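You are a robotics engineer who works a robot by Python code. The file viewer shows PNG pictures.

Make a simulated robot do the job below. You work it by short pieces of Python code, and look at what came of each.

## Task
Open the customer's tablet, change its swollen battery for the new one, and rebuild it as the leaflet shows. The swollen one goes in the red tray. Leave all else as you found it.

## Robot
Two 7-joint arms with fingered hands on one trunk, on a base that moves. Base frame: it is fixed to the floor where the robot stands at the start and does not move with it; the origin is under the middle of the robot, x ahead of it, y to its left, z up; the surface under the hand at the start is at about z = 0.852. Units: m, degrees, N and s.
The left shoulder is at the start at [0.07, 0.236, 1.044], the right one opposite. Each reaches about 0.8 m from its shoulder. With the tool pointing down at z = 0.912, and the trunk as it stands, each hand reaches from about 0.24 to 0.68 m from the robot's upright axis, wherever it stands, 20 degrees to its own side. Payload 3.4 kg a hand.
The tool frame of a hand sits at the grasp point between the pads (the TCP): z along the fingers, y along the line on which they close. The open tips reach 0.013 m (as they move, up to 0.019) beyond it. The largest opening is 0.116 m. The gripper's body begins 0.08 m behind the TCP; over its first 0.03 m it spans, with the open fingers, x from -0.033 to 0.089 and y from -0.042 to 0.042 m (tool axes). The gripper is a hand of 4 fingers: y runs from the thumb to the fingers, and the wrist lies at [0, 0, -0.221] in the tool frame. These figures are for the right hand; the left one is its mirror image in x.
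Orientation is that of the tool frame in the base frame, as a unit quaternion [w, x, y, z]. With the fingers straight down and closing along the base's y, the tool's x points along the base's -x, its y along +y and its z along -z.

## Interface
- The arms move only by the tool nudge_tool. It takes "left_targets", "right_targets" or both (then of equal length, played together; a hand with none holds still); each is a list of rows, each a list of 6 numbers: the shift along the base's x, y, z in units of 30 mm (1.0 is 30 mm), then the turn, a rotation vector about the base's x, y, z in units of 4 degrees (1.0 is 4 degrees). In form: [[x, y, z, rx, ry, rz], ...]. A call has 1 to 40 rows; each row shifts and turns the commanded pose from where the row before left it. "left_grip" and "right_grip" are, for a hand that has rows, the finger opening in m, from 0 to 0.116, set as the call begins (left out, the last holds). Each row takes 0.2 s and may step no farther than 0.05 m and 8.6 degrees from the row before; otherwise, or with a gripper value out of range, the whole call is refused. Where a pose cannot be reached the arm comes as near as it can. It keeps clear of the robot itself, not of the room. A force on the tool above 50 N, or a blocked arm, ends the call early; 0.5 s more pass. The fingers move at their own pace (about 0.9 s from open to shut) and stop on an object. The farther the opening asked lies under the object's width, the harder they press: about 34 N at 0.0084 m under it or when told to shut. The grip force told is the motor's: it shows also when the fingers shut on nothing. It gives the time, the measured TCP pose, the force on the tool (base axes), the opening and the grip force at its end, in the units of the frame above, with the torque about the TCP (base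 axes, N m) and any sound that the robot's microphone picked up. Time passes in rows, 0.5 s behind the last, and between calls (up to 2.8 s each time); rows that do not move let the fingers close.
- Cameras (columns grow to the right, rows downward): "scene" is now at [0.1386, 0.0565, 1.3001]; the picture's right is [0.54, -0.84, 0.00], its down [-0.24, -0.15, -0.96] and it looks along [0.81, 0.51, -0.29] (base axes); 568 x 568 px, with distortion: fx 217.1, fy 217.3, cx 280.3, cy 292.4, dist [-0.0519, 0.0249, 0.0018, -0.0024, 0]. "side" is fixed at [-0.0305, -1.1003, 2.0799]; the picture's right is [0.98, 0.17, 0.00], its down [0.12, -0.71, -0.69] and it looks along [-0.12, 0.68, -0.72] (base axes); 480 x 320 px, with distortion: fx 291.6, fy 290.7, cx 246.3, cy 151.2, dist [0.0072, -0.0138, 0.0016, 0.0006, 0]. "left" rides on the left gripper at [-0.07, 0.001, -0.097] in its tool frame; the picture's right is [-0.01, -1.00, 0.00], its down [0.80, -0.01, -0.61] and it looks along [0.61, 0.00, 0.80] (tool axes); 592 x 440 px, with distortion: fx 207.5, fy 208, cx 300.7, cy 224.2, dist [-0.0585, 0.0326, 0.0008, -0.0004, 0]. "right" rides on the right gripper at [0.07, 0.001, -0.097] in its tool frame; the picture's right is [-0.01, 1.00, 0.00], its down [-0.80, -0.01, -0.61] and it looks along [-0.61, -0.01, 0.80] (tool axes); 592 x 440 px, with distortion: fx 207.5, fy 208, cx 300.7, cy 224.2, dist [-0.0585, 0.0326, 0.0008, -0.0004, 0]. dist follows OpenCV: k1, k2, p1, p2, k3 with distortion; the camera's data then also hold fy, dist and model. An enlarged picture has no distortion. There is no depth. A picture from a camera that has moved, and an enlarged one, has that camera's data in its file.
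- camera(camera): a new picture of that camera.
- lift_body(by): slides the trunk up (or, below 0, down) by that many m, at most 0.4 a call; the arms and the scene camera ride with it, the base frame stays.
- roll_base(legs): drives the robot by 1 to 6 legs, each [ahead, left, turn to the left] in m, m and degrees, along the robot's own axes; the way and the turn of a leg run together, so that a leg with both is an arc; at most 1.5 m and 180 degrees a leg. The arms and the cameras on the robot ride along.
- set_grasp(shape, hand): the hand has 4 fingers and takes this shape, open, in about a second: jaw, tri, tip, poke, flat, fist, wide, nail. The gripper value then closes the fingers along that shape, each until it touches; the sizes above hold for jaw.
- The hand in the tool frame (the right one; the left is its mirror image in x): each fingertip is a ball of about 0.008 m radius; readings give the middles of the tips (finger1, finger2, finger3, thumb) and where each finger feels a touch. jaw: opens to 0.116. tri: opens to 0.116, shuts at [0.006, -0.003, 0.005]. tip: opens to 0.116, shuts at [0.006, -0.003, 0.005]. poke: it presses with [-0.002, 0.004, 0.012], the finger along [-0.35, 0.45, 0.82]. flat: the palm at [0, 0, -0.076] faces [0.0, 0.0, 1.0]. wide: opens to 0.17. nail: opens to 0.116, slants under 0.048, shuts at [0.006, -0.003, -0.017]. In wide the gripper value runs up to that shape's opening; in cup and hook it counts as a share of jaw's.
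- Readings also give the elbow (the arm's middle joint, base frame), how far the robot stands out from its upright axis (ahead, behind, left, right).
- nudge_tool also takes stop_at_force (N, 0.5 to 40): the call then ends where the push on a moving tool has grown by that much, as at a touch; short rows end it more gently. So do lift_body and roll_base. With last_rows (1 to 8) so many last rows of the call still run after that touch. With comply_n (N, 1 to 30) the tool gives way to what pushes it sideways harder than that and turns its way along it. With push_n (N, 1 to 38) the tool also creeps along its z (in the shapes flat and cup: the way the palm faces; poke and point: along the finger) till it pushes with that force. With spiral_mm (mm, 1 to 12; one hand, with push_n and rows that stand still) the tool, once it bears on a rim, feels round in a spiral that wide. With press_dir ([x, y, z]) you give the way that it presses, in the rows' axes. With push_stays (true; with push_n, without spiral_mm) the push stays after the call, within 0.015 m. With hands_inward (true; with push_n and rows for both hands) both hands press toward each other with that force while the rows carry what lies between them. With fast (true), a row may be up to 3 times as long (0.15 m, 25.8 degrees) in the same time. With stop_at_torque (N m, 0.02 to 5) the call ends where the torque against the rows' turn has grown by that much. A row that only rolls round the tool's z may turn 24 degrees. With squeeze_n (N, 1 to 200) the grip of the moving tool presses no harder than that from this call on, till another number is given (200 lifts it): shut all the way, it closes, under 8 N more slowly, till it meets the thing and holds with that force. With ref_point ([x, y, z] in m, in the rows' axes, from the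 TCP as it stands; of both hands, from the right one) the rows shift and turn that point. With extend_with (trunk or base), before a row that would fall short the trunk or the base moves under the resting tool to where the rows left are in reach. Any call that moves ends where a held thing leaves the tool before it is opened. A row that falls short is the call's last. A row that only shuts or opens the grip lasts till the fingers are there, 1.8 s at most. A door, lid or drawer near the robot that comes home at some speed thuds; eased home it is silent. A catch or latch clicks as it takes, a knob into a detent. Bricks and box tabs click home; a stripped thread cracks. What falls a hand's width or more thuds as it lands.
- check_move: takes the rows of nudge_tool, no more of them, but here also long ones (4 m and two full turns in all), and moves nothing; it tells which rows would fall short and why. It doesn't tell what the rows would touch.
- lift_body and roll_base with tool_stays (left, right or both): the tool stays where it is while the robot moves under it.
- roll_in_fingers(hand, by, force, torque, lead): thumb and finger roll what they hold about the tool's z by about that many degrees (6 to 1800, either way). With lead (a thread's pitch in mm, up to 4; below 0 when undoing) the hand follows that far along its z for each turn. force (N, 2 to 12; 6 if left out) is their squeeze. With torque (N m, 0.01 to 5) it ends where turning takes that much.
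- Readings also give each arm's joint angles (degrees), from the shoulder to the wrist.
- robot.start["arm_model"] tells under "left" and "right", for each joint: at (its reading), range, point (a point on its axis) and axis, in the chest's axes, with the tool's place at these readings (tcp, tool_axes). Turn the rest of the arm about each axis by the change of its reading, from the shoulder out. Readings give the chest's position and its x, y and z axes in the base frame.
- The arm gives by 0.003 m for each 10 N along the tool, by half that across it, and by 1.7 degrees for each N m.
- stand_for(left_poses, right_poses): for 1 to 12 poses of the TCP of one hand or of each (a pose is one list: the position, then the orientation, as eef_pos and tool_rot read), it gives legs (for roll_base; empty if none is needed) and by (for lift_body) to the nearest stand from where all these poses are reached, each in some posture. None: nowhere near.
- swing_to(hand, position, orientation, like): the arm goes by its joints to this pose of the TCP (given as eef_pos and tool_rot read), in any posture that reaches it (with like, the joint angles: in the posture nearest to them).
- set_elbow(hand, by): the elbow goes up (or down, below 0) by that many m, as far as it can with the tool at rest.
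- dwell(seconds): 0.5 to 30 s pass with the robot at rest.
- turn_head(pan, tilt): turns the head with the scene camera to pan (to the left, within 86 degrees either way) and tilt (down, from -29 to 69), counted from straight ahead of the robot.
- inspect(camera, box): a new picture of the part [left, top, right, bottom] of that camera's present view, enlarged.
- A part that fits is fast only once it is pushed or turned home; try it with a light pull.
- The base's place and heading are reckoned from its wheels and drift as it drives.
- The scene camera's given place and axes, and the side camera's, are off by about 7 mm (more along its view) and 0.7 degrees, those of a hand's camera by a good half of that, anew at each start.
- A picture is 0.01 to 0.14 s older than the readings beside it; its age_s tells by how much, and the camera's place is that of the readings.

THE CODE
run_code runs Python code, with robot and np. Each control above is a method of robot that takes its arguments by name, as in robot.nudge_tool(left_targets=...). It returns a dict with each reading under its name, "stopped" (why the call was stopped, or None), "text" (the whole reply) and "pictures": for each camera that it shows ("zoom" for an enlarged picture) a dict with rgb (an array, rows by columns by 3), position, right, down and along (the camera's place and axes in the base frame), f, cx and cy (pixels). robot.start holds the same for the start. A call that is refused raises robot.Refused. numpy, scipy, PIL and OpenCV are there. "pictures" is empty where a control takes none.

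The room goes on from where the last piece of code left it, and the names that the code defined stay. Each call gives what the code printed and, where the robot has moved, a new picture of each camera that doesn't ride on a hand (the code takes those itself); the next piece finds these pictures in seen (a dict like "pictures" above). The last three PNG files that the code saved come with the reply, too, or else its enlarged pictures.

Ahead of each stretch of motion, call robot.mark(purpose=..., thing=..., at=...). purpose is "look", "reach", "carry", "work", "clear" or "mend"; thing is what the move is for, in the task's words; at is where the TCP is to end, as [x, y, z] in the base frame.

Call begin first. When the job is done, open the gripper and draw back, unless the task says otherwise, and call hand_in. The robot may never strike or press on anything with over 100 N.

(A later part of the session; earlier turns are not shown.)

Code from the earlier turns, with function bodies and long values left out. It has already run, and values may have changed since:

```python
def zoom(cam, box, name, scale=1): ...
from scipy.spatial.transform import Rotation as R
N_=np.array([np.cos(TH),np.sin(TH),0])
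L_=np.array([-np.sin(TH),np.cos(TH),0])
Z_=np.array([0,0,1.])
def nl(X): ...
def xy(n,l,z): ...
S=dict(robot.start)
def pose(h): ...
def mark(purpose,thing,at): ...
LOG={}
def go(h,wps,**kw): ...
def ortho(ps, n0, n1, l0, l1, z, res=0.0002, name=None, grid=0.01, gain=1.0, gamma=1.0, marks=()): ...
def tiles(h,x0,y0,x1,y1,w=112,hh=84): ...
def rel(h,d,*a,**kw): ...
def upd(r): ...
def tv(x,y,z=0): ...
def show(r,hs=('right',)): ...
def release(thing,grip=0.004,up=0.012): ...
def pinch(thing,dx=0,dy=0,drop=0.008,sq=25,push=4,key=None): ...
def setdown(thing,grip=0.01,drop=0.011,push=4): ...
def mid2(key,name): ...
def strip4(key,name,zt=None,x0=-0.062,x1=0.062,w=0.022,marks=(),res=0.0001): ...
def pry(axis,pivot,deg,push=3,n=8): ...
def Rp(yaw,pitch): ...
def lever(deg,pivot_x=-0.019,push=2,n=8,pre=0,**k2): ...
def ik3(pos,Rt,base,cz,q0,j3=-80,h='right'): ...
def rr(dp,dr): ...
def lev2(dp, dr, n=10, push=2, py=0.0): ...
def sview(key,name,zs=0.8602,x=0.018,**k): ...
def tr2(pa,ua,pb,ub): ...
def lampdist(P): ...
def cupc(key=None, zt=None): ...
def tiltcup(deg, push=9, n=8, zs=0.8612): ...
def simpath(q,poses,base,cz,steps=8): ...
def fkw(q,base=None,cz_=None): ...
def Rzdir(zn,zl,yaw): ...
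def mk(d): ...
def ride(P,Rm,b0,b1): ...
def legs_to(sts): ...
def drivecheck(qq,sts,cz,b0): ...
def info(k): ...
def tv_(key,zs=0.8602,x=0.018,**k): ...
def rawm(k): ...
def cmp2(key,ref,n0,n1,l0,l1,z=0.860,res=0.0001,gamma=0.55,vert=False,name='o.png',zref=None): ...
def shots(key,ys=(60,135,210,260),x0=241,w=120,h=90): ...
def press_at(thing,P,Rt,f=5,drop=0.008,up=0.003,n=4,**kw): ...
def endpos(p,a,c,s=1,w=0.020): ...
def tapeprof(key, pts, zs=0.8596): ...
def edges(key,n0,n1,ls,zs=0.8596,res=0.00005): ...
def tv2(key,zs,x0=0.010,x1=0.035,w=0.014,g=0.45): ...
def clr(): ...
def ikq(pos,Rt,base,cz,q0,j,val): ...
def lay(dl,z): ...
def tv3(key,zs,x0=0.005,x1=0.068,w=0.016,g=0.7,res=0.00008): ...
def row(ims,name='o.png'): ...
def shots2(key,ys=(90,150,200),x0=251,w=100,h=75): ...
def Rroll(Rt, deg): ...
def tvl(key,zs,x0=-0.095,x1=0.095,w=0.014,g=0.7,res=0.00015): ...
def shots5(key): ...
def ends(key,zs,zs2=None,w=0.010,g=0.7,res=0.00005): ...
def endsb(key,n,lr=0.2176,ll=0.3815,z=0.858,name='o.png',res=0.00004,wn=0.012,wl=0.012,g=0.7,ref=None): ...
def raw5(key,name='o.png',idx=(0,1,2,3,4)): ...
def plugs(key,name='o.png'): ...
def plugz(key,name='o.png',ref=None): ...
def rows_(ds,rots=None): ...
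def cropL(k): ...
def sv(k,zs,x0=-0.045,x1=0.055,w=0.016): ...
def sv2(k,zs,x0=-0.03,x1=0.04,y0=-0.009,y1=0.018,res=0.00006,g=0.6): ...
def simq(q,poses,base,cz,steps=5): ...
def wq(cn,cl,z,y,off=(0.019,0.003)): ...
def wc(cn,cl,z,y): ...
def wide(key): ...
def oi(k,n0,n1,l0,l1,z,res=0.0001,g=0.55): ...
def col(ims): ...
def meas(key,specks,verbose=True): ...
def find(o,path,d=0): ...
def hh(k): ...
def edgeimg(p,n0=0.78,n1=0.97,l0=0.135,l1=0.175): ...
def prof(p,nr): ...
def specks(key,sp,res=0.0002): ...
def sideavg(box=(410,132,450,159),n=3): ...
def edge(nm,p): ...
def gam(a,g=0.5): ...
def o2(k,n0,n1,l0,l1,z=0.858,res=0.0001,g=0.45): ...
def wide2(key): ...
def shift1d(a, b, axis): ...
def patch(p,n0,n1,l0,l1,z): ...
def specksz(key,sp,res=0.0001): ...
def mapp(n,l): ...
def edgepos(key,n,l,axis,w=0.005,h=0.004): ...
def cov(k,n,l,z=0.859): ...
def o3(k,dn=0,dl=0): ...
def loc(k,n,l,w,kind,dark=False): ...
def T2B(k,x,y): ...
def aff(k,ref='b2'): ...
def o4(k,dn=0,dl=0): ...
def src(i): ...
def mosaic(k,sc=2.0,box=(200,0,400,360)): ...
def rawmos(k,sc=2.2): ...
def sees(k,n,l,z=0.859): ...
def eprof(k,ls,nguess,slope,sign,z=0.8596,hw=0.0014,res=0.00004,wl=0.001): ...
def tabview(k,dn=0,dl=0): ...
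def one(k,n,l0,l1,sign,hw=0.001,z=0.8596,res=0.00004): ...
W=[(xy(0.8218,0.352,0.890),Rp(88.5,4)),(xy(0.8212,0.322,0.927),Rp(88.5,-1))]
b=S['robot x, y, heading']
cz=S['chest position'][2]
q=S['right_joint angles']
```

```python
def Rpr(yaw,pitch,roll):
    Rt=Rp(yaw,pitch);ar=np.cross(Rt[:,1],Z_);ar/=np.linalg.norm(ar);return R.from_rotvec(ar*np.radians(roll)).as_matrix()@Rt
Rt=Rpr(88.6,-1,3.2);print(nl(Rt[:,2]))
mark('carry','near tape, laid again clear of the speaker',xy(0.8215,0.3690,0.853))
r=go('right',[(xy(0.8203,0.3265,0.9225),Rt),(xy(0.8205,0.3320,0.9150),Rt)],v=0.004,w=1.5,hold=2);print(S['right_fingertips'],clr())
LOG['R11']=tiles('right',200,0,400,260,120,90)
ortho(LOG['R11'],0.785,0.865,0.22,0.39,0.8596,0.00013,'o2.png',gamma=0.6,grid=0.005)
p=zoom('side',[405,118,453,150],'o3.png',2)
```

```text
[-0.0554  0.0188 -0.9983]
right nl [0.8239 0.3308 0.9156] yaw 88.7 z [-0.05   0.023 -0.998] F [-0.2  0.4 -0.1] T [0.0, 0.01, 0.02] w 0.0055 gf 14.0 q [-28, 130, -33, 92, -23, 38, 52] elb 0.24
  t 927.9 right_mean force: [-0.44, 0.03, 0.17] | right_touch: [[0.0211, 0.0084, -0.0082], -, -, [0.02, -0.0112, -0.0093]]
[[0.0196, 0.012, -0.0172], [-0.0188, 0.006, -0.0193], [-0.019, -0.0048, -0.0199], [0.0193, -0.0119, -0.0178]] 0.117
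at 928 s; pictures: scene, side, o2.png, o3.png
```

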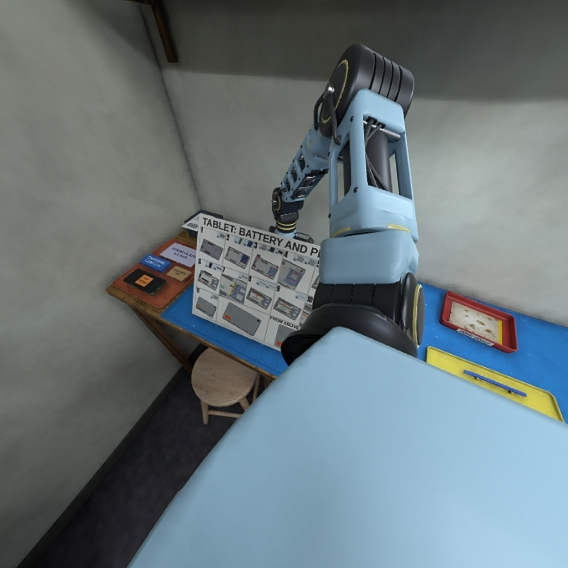

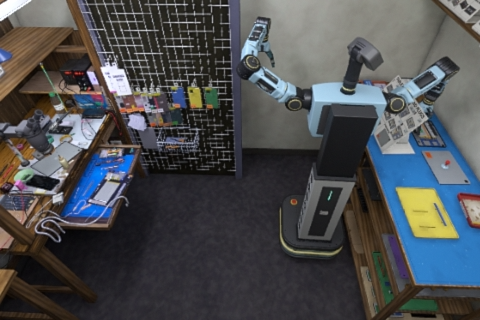

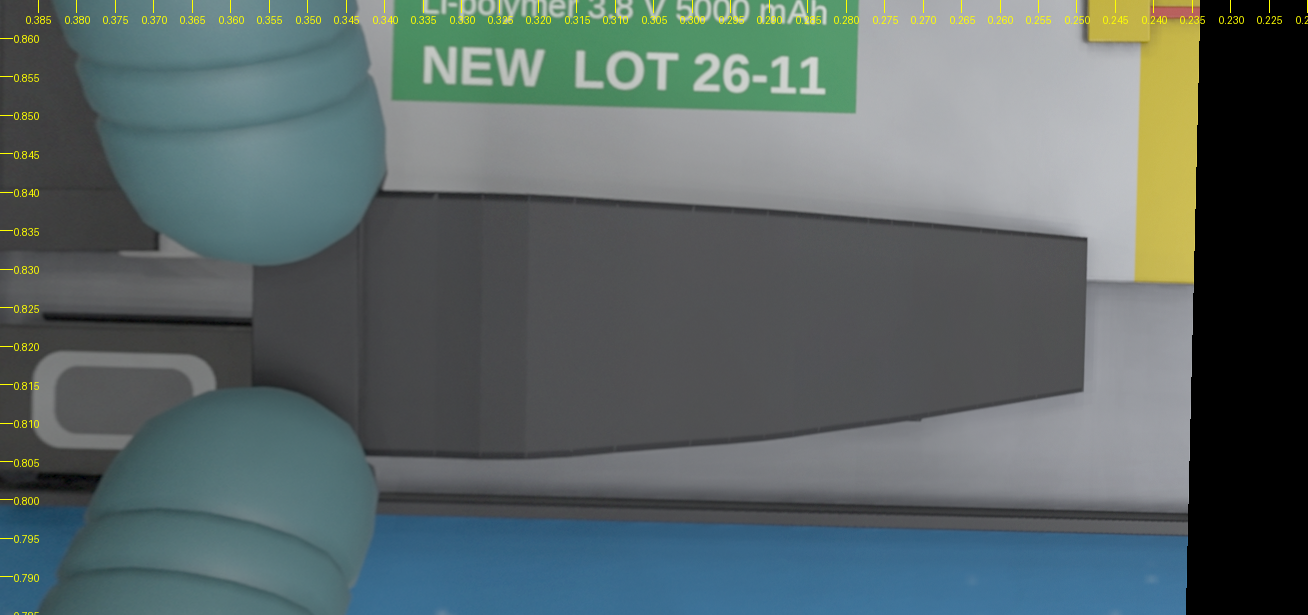

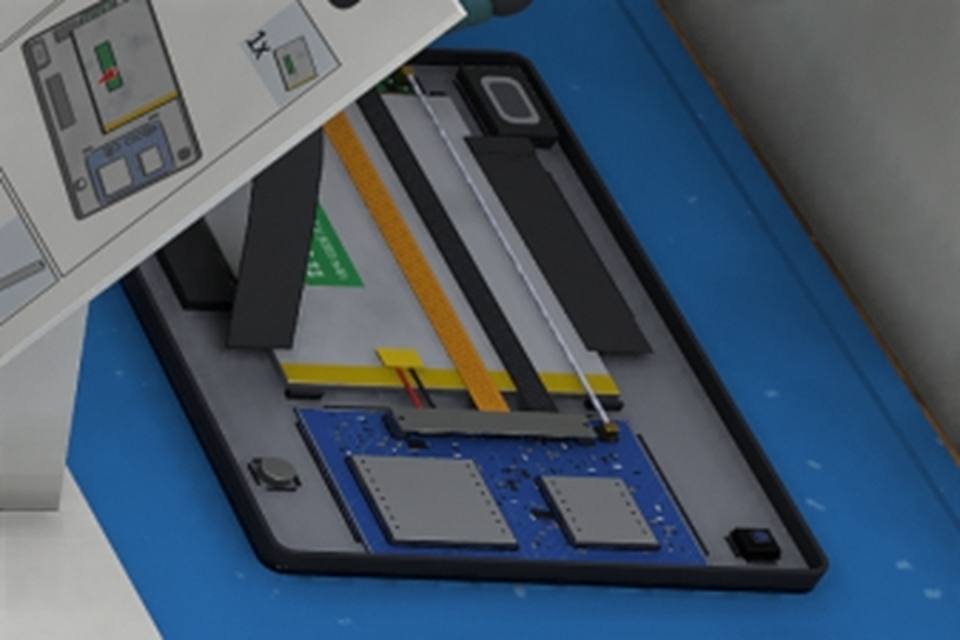

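```python
P,Rm=pose('right');eL=xy(np.sin(np.radians(1.5)),np.cos(np.radians(1.5)),0)
W=[(P+eL*dl+dz*Z_,Rm) for dl,dz in[(0.0085,-0.009),(0.0165,-0.018),(0.0250,-0.030),(0.0318,-0.042)]]
r=go('right',W,v=0.004,hold=2,stop_at_force=2.5);print(S['right_fingertips'],clr())
LOG['R12']=tiles('right',200,0,400,260,120,90)
ortho(LOG['R12'],0.785,0.865,0.24,0.40,0.8596,0.00012,'o2.png',gamma=0.6,grid=0.005)
p=zoom('side',[405,118,453,150],'o3.png',2)
```

```text
right nl [0.8213 0.3633 0.8728] yaw 88.7 z [-0.052  0.023 -0.998] F [-0.2 -1.2  0.8] T [0.04, 0.0, -0.02] w 0.0055 gf 13.7 q [-44, 126, -20, 83, -24, 37, 54] elb 0.20
  t 931.4 right_mean force: [0.0, -0.58, -0.54] | right_touch: [[0.0208, 0.0091, -0.0086], -, -, [0.0201, -0.0093, -0.01]]
[[0.0196, 0.012, -0.0172], [-0.0188, 0.006, -0.0193], [-0.019, -0.0048, -0.0199], [0.0193, -0.0119, -0.0178]] 0.098
at 931 s; pictures: scene, side, o2.png, o3.png
```

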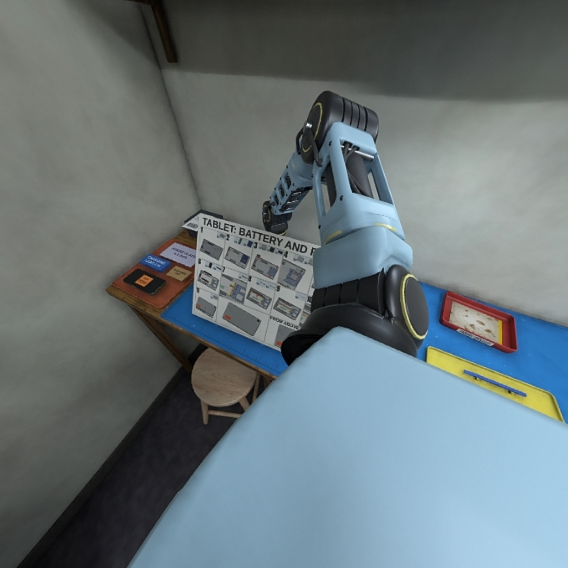

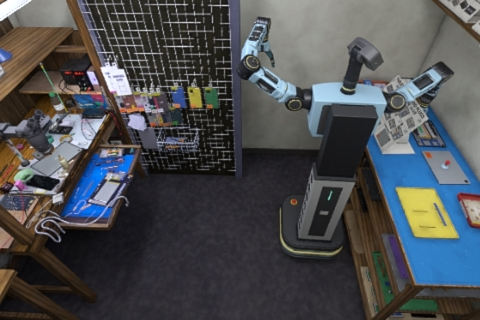

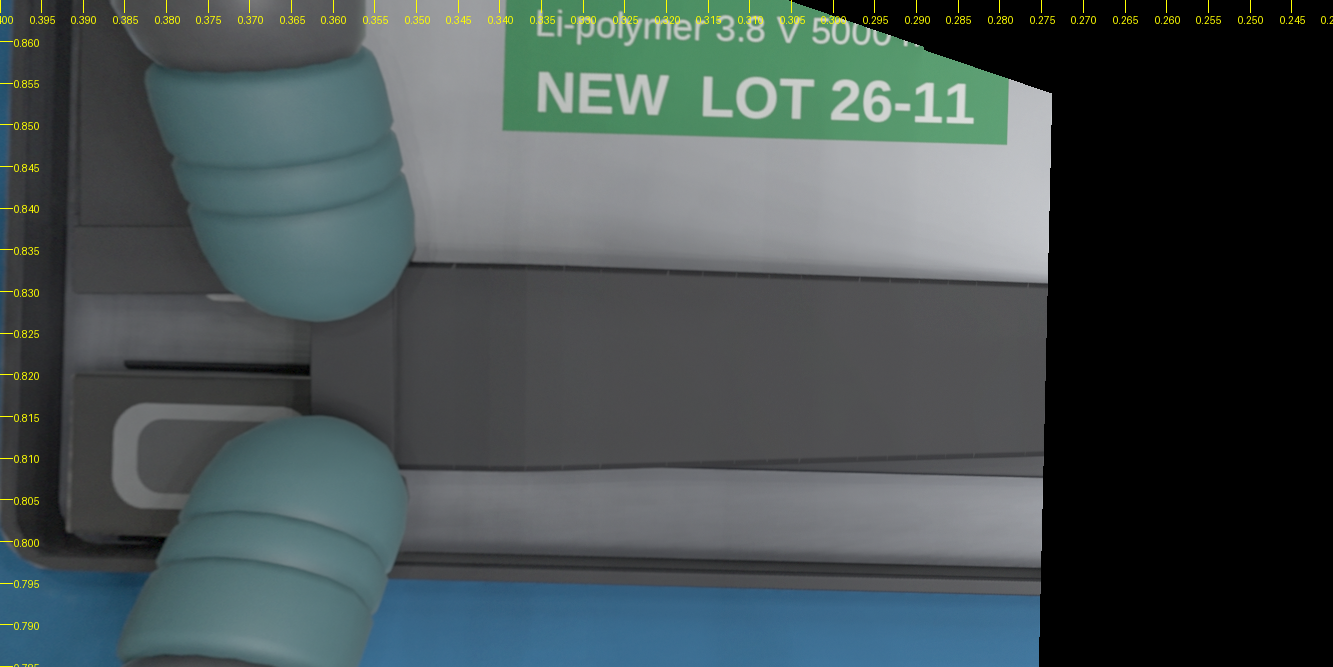

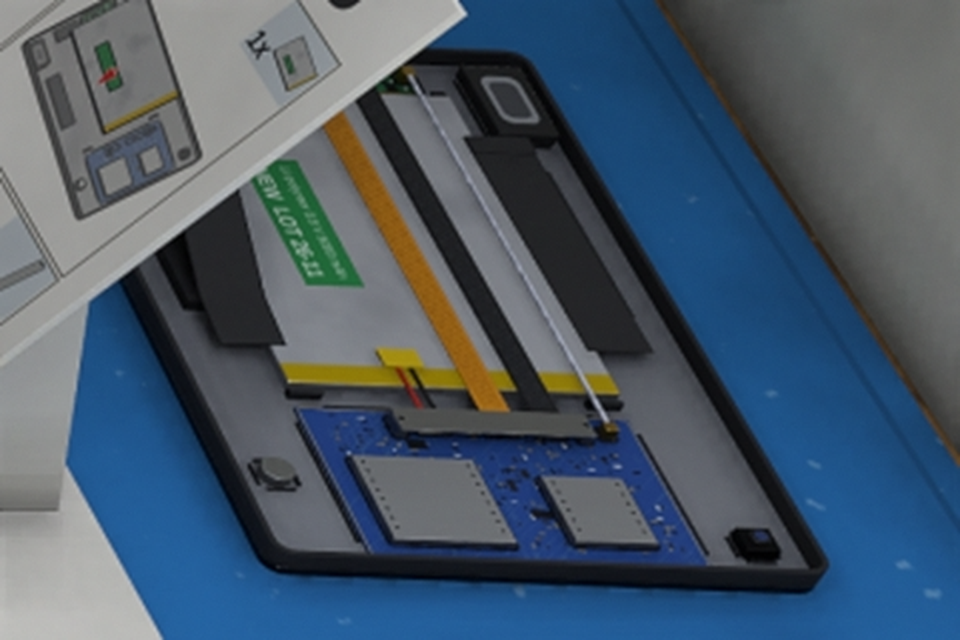

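```python
sA=p
P,Rm=pose('right')
W=[(P+eL*0.0035-0.004*Z_+0.0002*N_,Rm),(P+eL*0.0058-0.0105*Z_+0.0004*N_,Rm)]
r=go('right',W,v=0.0025,hold=3,stop_at_force=2.5);print(S['right_fingertips'],clr())
LOG['R13']=tiles('right',200,0,400,260,120,90)
ortho(LOG['R13'],0.785,0.865,0.24,0.40,0.8596,0.00012,'o2.png',gamma=0.6,grid=0.005)
p=zoom('side',[405,118,453,150],'o3.png',2)
```

```text
right nl [0.825  0.3698 0.8617] yaw 88.8 z [-0.051  0.023 -0.998] F [ 1.  -0.7  0.1] T [0.03, 0.02, 0.03] w 0.0055 gf 13.7 q [-48, 126, -17, 80, -23, 37, 54] elb 0.19
  t 933.4 right_mean force: [0.19, -0.07, -0.15] | right_touch: [[0.0202, 0.0088, -0.0076], -, -, [0.0197, -0.0097, -0.0093]]
[[0.0196, 0.012, -0.0172], [-0.0188, 0.006, -0.0193], [-0.019, -0.0048, -0.0199], [0.0193, -0.0119, -0.0178]] 0.093
at 933 s; pictures: scene, side, o2.png, o3.png
```

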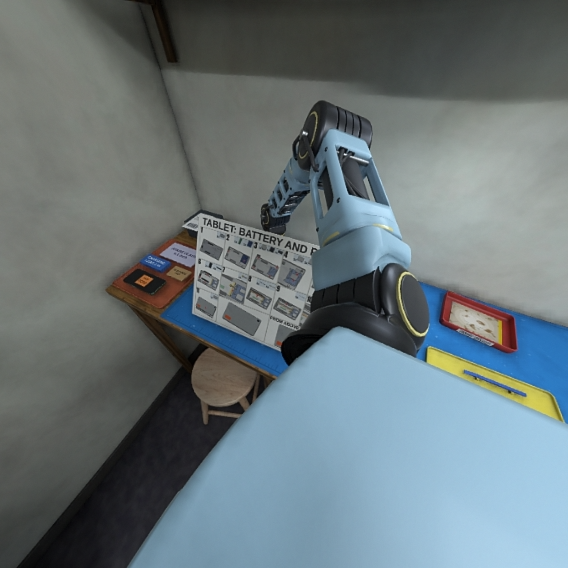

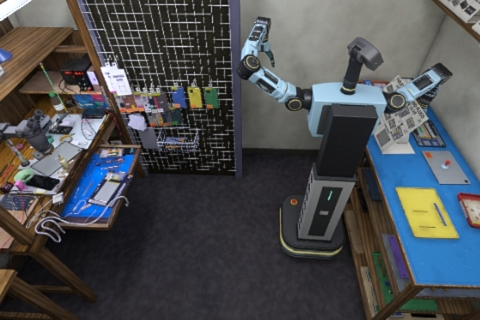

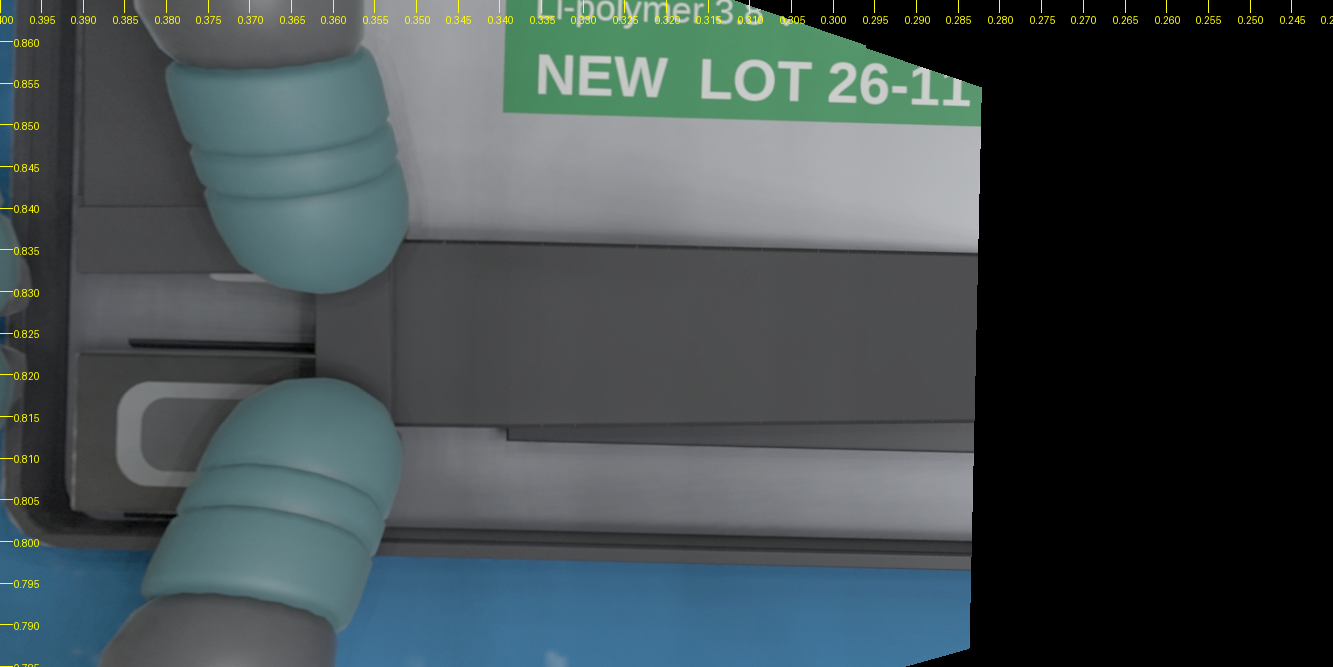

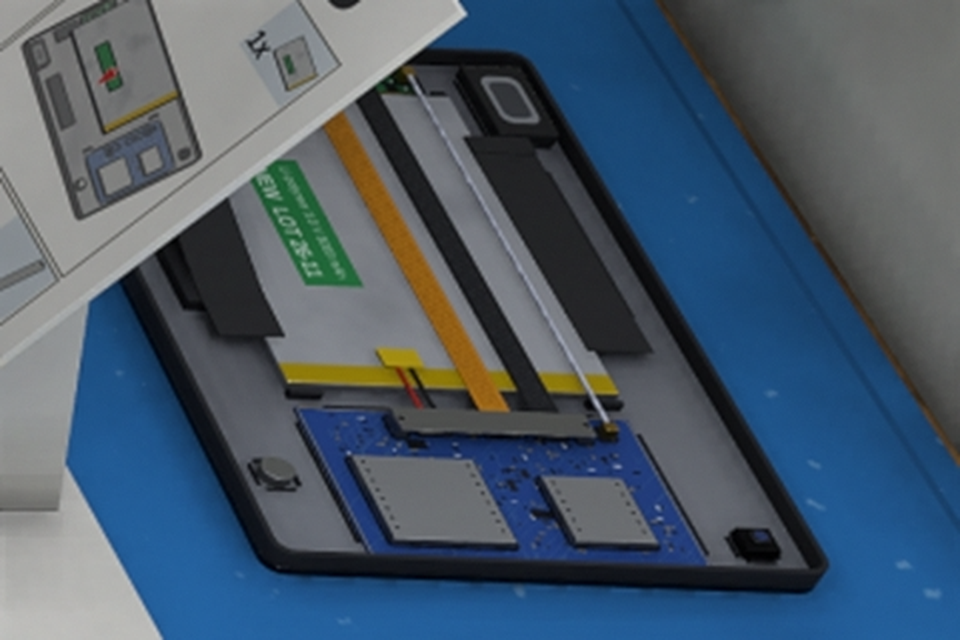

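```python
r=rel('right',-0.0010*N_+0.0001*L_-0.0045*Z_,3,rot=(0,0,-0.7),hold=1)
LOG['R14']=tiles('right',200,0,400,260,120,90)
ortho(LOG['R14'],0.785,0.865,0.24,0.40,0.8596,0.00012,'o2.png',gamma=0.6,grid=0.005)
p=zoom('side',[405,118,453,150],'o3.png',2)
```

```text
right nl [0.8234 0.3692 0.8564] yaw 88.1 z [-0.051  0.021 -0.998] F [ 2.2 -0.2 -1.3] T [0.01, -0.02, 0.17] w 0.0055 gf 14.0 q [-49, 126, -16, 80, -23, 37, 55] elb 0.19
  t 934.4 right_touch: [[0.0189, 0.0092, -0.0079], -, -, [0.0209, -0.0112, -0.01]]
at 934 s; pictures: scene, side, o2.png, o3.png
```

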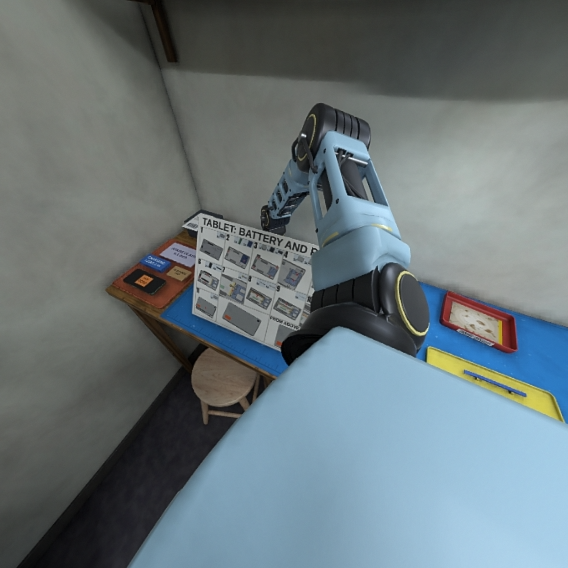

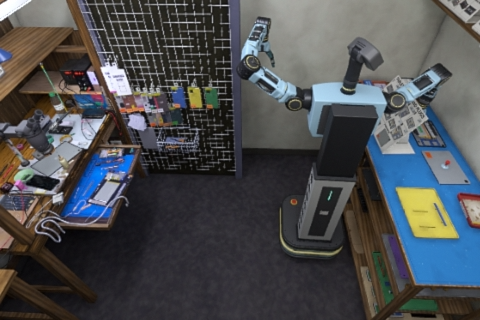

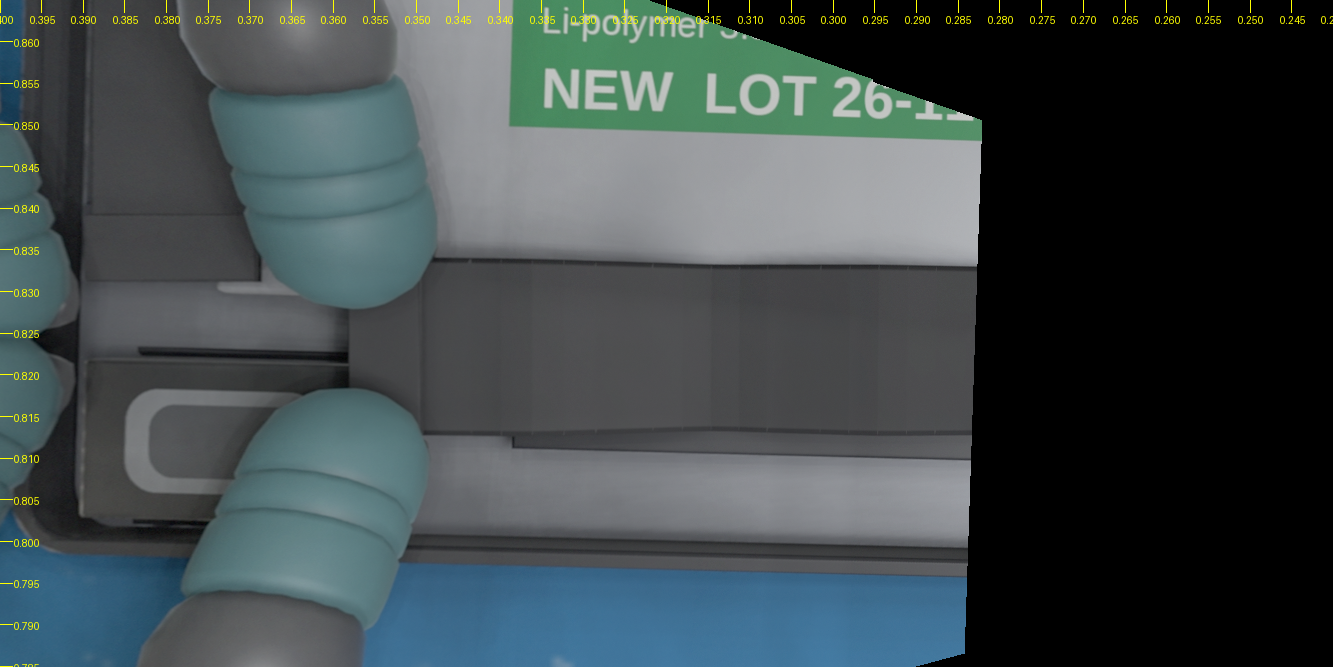

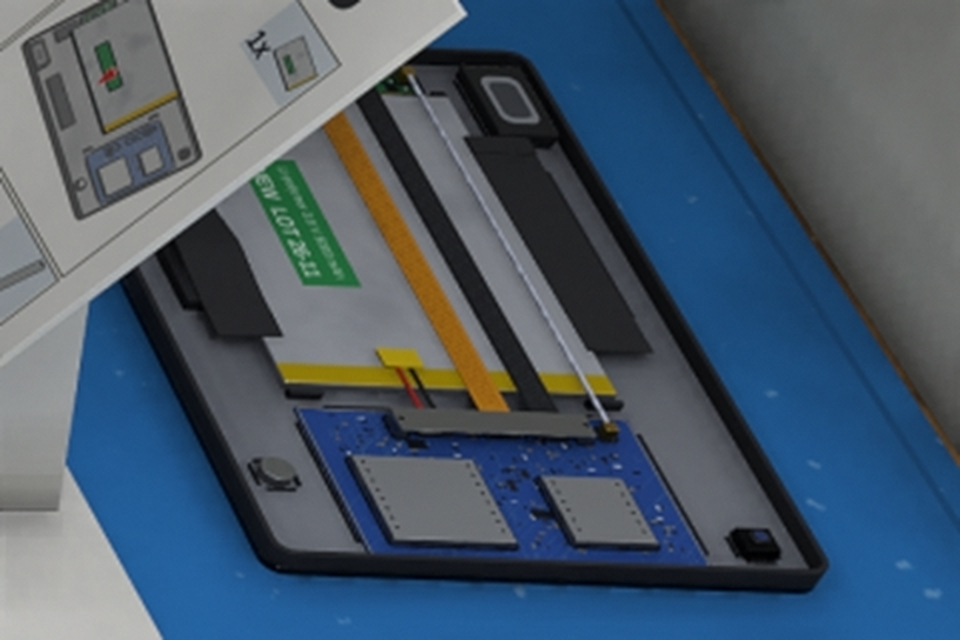

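```python
r=rel('right',0.0007*N_+0.0009*L_-0.002*Z_,3,rot=(0,0,0.75),hold=3)
LOG['R15']=tiles('right',200,0,400,260,120,90)
ortho(LOG['R15'],0.785,0.865,0.24,0.40,0.8596,0.00012,'o2.png',gamma=0.6,grid=0.005)
p=zoom('side',[405,118,453,150],'o3.png',2)
```

```text
right nl [0.8228 0.3696 0.8558] yaw 88.5 z [-0.054  0.021 -0.998] F [-1.  -1.2 -1.1] T [0.0, -0.03, -0.02] w 0.0053 gf 14.1 q [-50, 125, -15, 79, -23, 37, 54] elb 0.18
  t 935.6 right_mean force: [-0.63, -1.22, -0.44] | right_touch: [[0.0213, 0.0091, -0.0083], -, -, [0.0193, -0.0104, -0.0101]]
at 936 s; pictures: scene, side, o2.png, o3.png
```

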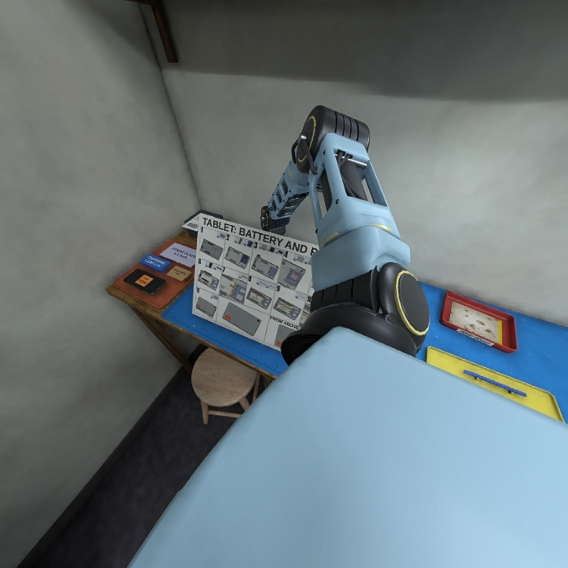

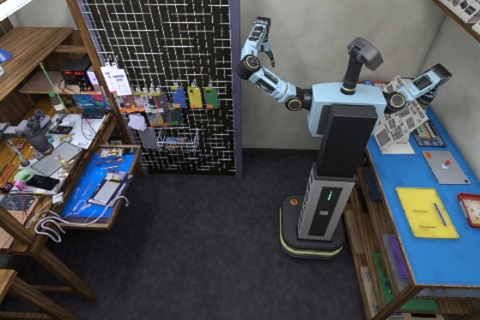

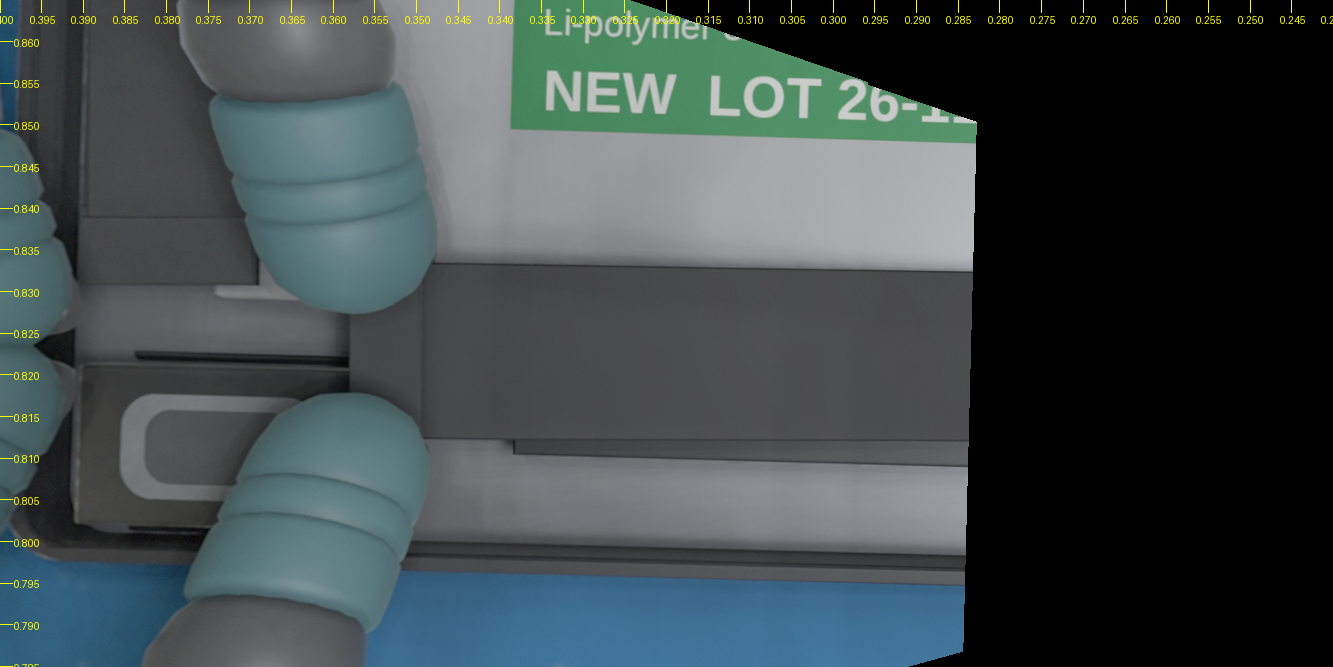

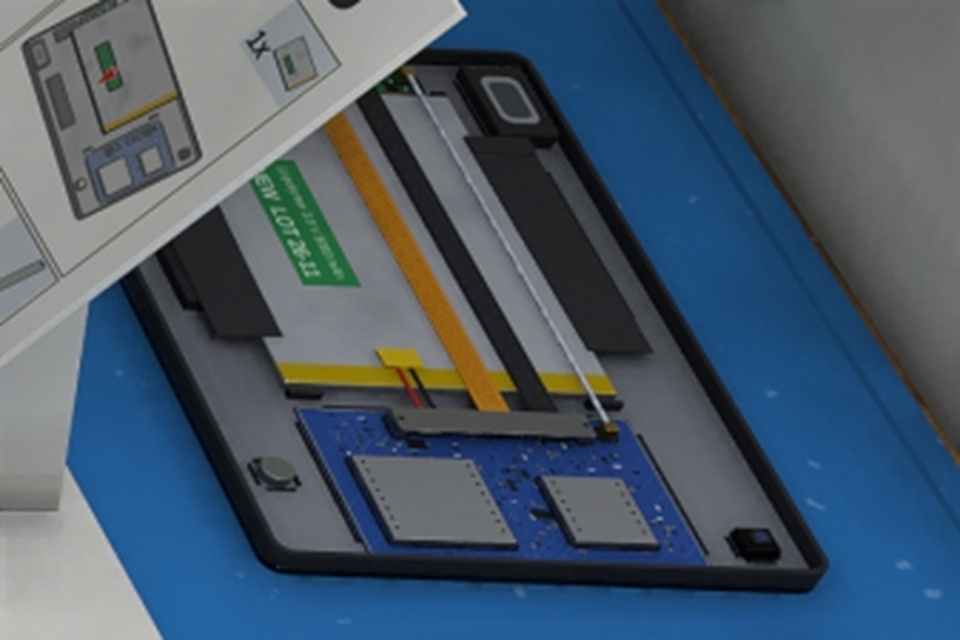

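```python
r=rel('right',-0.003*Z_,2)
P,Rm=pose('right');mark('clear','near tape',P+0.006*Z_)
r=upd(robot.nudge_tool(right_targets=[[0]*6]*4,push_n=2.5,right_grip=0.018,press_dir=[0,0,-1]));show(r)
r=rel('right',[0,0,0.009],3,hold=1)
LOG['R16']=tiles('right',200,0,400,260,120,90)
ortho(LOG['R16'],0.785,0.865,0.24,0.40,0.8596,0.00012,'o2.png',gamma=0.6,grid=0.005)
row([tabview('R16'),tabview('R5'),tabview('n1',0.002,-0.001)],'o.png')
p=zoom('side',[405,118,453,150],'o3.png',2)
```

```text
right nl [0.8223 0.3704 0.8521] yaw 88.5 z [-0.054  0.021 -0.998] F [-1.  -0.1  0.1] T [0.0, -0.03, -0.1] w 0.0053 gf 14.0 q [-51, 125, -15, 79, -23, 37, 54] elb 0.18
  t 936.4 right_touch: [[0.0208, 0.0089, -0.0074], -, -, [0.0196, -0.0094, -0.01]]
right nl [0.8228 0.3704 0.8526] yaw 88.6 z [-0.053  0.022 -0.998] F [ 0.3 -0.1  0.8] T [0.0, -0.02, -0.04] w 0.0187 gf 0.1 q [-50, 125, -15, 79, -23, 37, 54] elb 0.18
  t 937.9 right_mean force: [0.07, 0.14, 1.38] | right_touch: [-, -, [-0.0151, -0.0144, -0.009], -]
right nl [0.8235 0.3696 0.86  ] yaw 88.7 z [-0.054  0.021 -0.998] F [ 0.4 -0.6 -0.4] T [-0.01, -0.01, 0.01] w 0.0187 gf 0.0 q [-48, 126, -16, 80, -23, 38, 54] elb 0.19
  t 938.9
at 939 s; pictures: scene, side, o2.png, o.png, o3.png
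```

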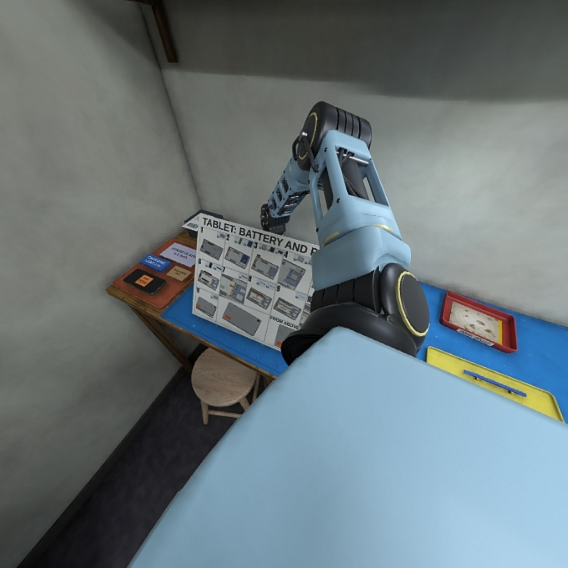

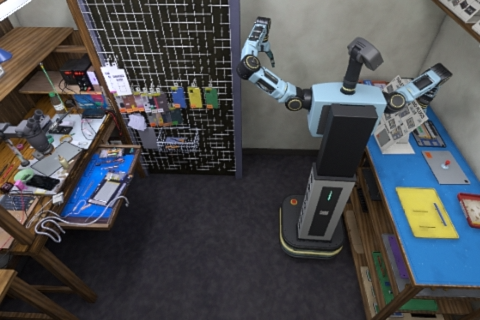

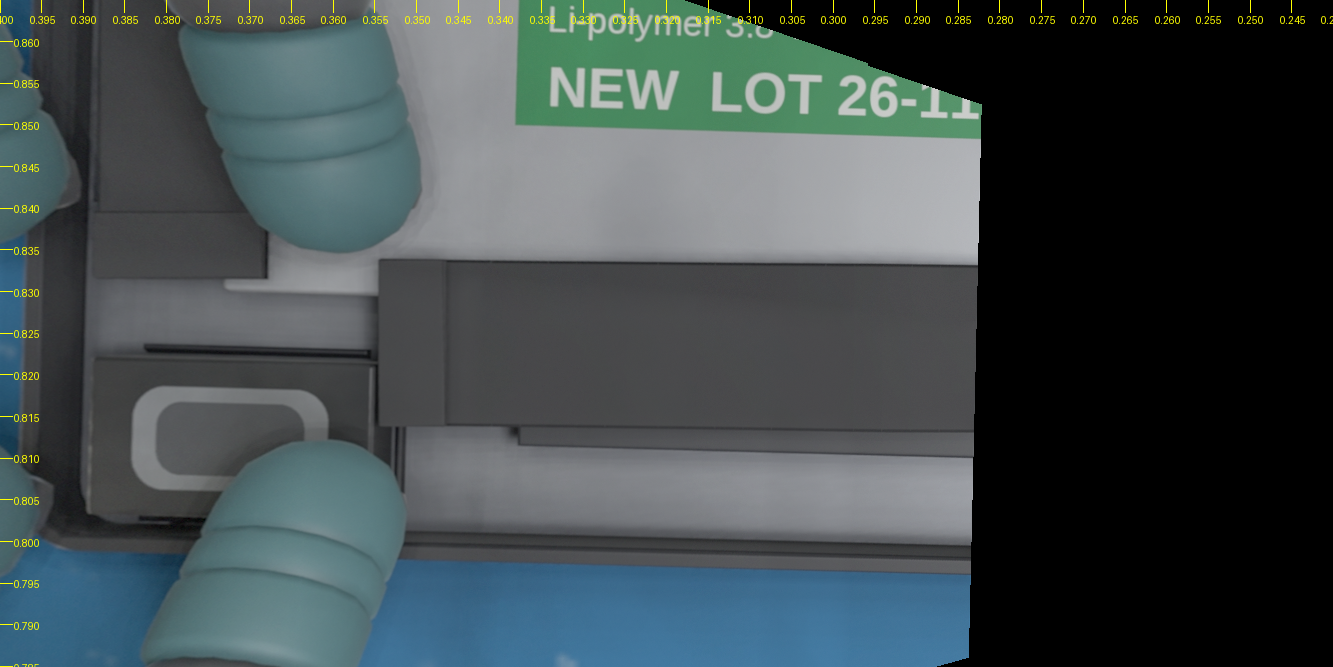

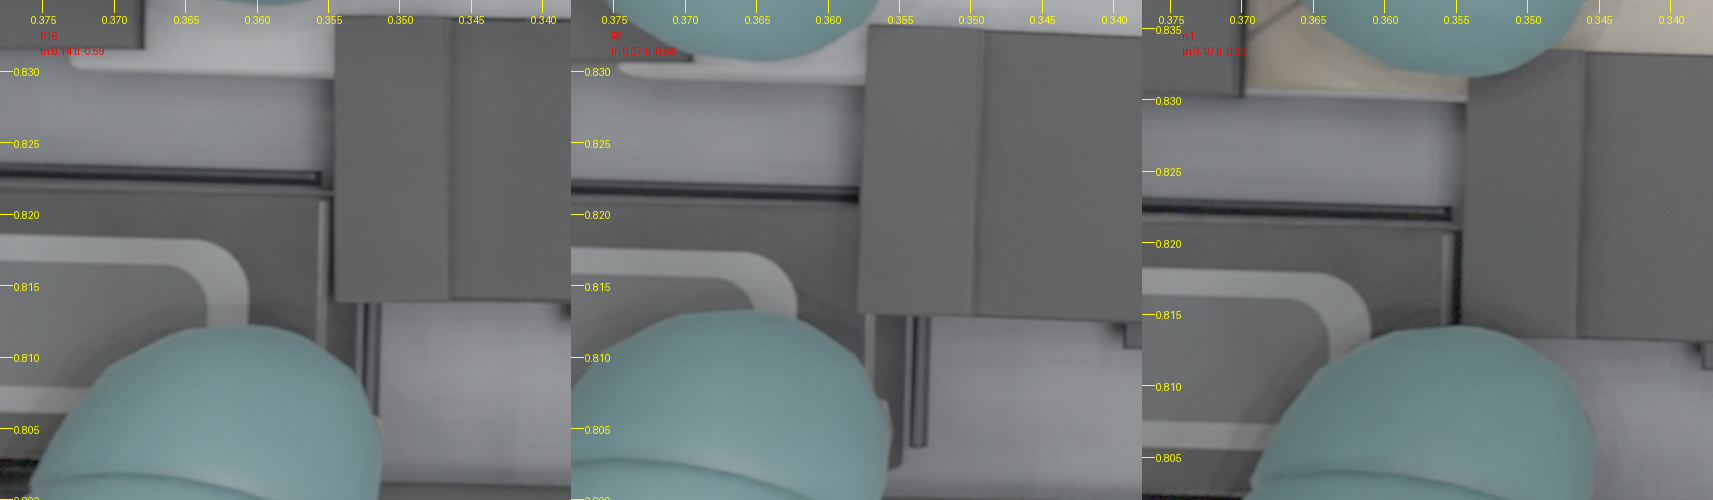

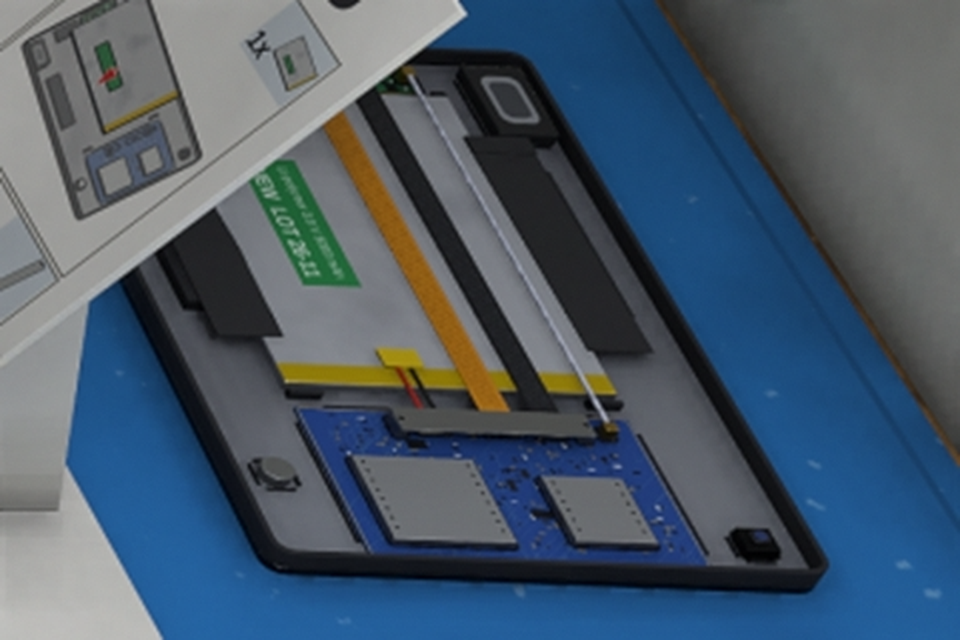

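```python
Rt=Rp(88.5,0)
P=press_at('press the near tape down',xy(0.8218,0.315,0.8555),Rt,f=6,grip=0.0,squeeze_n=4,drop=0.009)
LOG['R17']=tiles('right',200,0,400,260,120,90)
r=rel('right',[0,0,0.006],2)
P=press_at('press the near tape down',xy(0.821,0.296,0.8555),Rt,f=6,drop=0.009);print(clr())
LOG['R18']=tiles('right',200,0,400,300,120,90)
col([o2(k,0.795,0.84,0.235,0.385,z=0.8596,res=0.0001,g=0.5) for k in ['R17','R18','v10']]).save('o2.png')
row([tabview('R17'),tabview('R18'),tabview('v10',0.001,0.001)],'o.png')
p=zoom('side',[405,118,453,150],'o3.png',2)
```

```text
right nl [0.8223 0.3156 0.8559] yaw 88.6 z [-0.002  0.002 -1.   ] F [-0.1  0.1 -0.7] T [-0.01, -0.02, 0.03] w 0.0 gf 4.5 q [-39, 127, -29, 92, -26, 29, 55] elb 0.21
  t 940.6 
right nl [0.8221 0.3155 0.8504] yaw 88.6 z [-0.002  0.002 -1.   ] F [ 0.3 -0.4  0.5] T [0.02, 0.01, -0.02] w 0.0 gf 4.3 q [-40, 127, -28, 92, -26, 28, 55] elb 0.21
  t 942.2 stopped in row 5 (right hand): the force on the tool changed by as much as was asked
right nl [0.8222 0.3166 0.8503] yaw 88.7 z [ 0.002  0.003 -1.   ] F [ 1.2 -0.   6.9] T [-0.01, -0.04, 0.03] w 0.0 gf 3.8 q [-41, 127, -28, 91, -26, 28, 55] elb 0.21
  t 943.3 right_mean force: [0.37, -0.74, 3.93]
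right nl [0.8217 0.3136 0.8543] yaw 88.5 z [-0.001  0.002 -1.   ] F [ 0.4 -0.4  0.9] T [0.0, -0.01, -0.02] w 0.0 gf 4.2 q [-40, 127, -29, 92, -26, 28, 55] elb 0.21
  t 944.0 
right nl [0.82   0.2985 0.8553] yaw 88.6 z [-0.     0.003 -1.   ] F [-0.4 -0.1 -0.1] T [-0.01, 0.03, 0.03] w 0.0 gf 4.2 q [-36, 127, -33, 95, -26, 26, 54] elb 0.22
  t 944.9 
right nl [0.8205 0.2968 0.8499] yaw 88.6 z [-0.003  0.001 -1.   ] F [ 0.  -0.3  0.3] T [-0.01, 0.02, -0.01] w 0.0 gf 3.9 q [-37, 127, -32, 94, -26, 26, 54] elb 0.21
  t 946.4 stopped in row 5 (right hand): the force on the tool changed by as much as was asked
right nl [0.8204 0.2976 0.85  ] yaw 88.6 z [ 0.     0.003 -1.   ] F [-0.3  0.2  5.5] T [-0.04, 0.03, 0.02] w 0.0 gf 3.9 q [-38, 126, -32, 94, -26, 26, 54] elb 0.21
  t 947.4 right_mean force: [0.87, -0.36, 4.18]
0.085
at 947 s; pictures: scene, side, o2.png, o.png, o3.png
```

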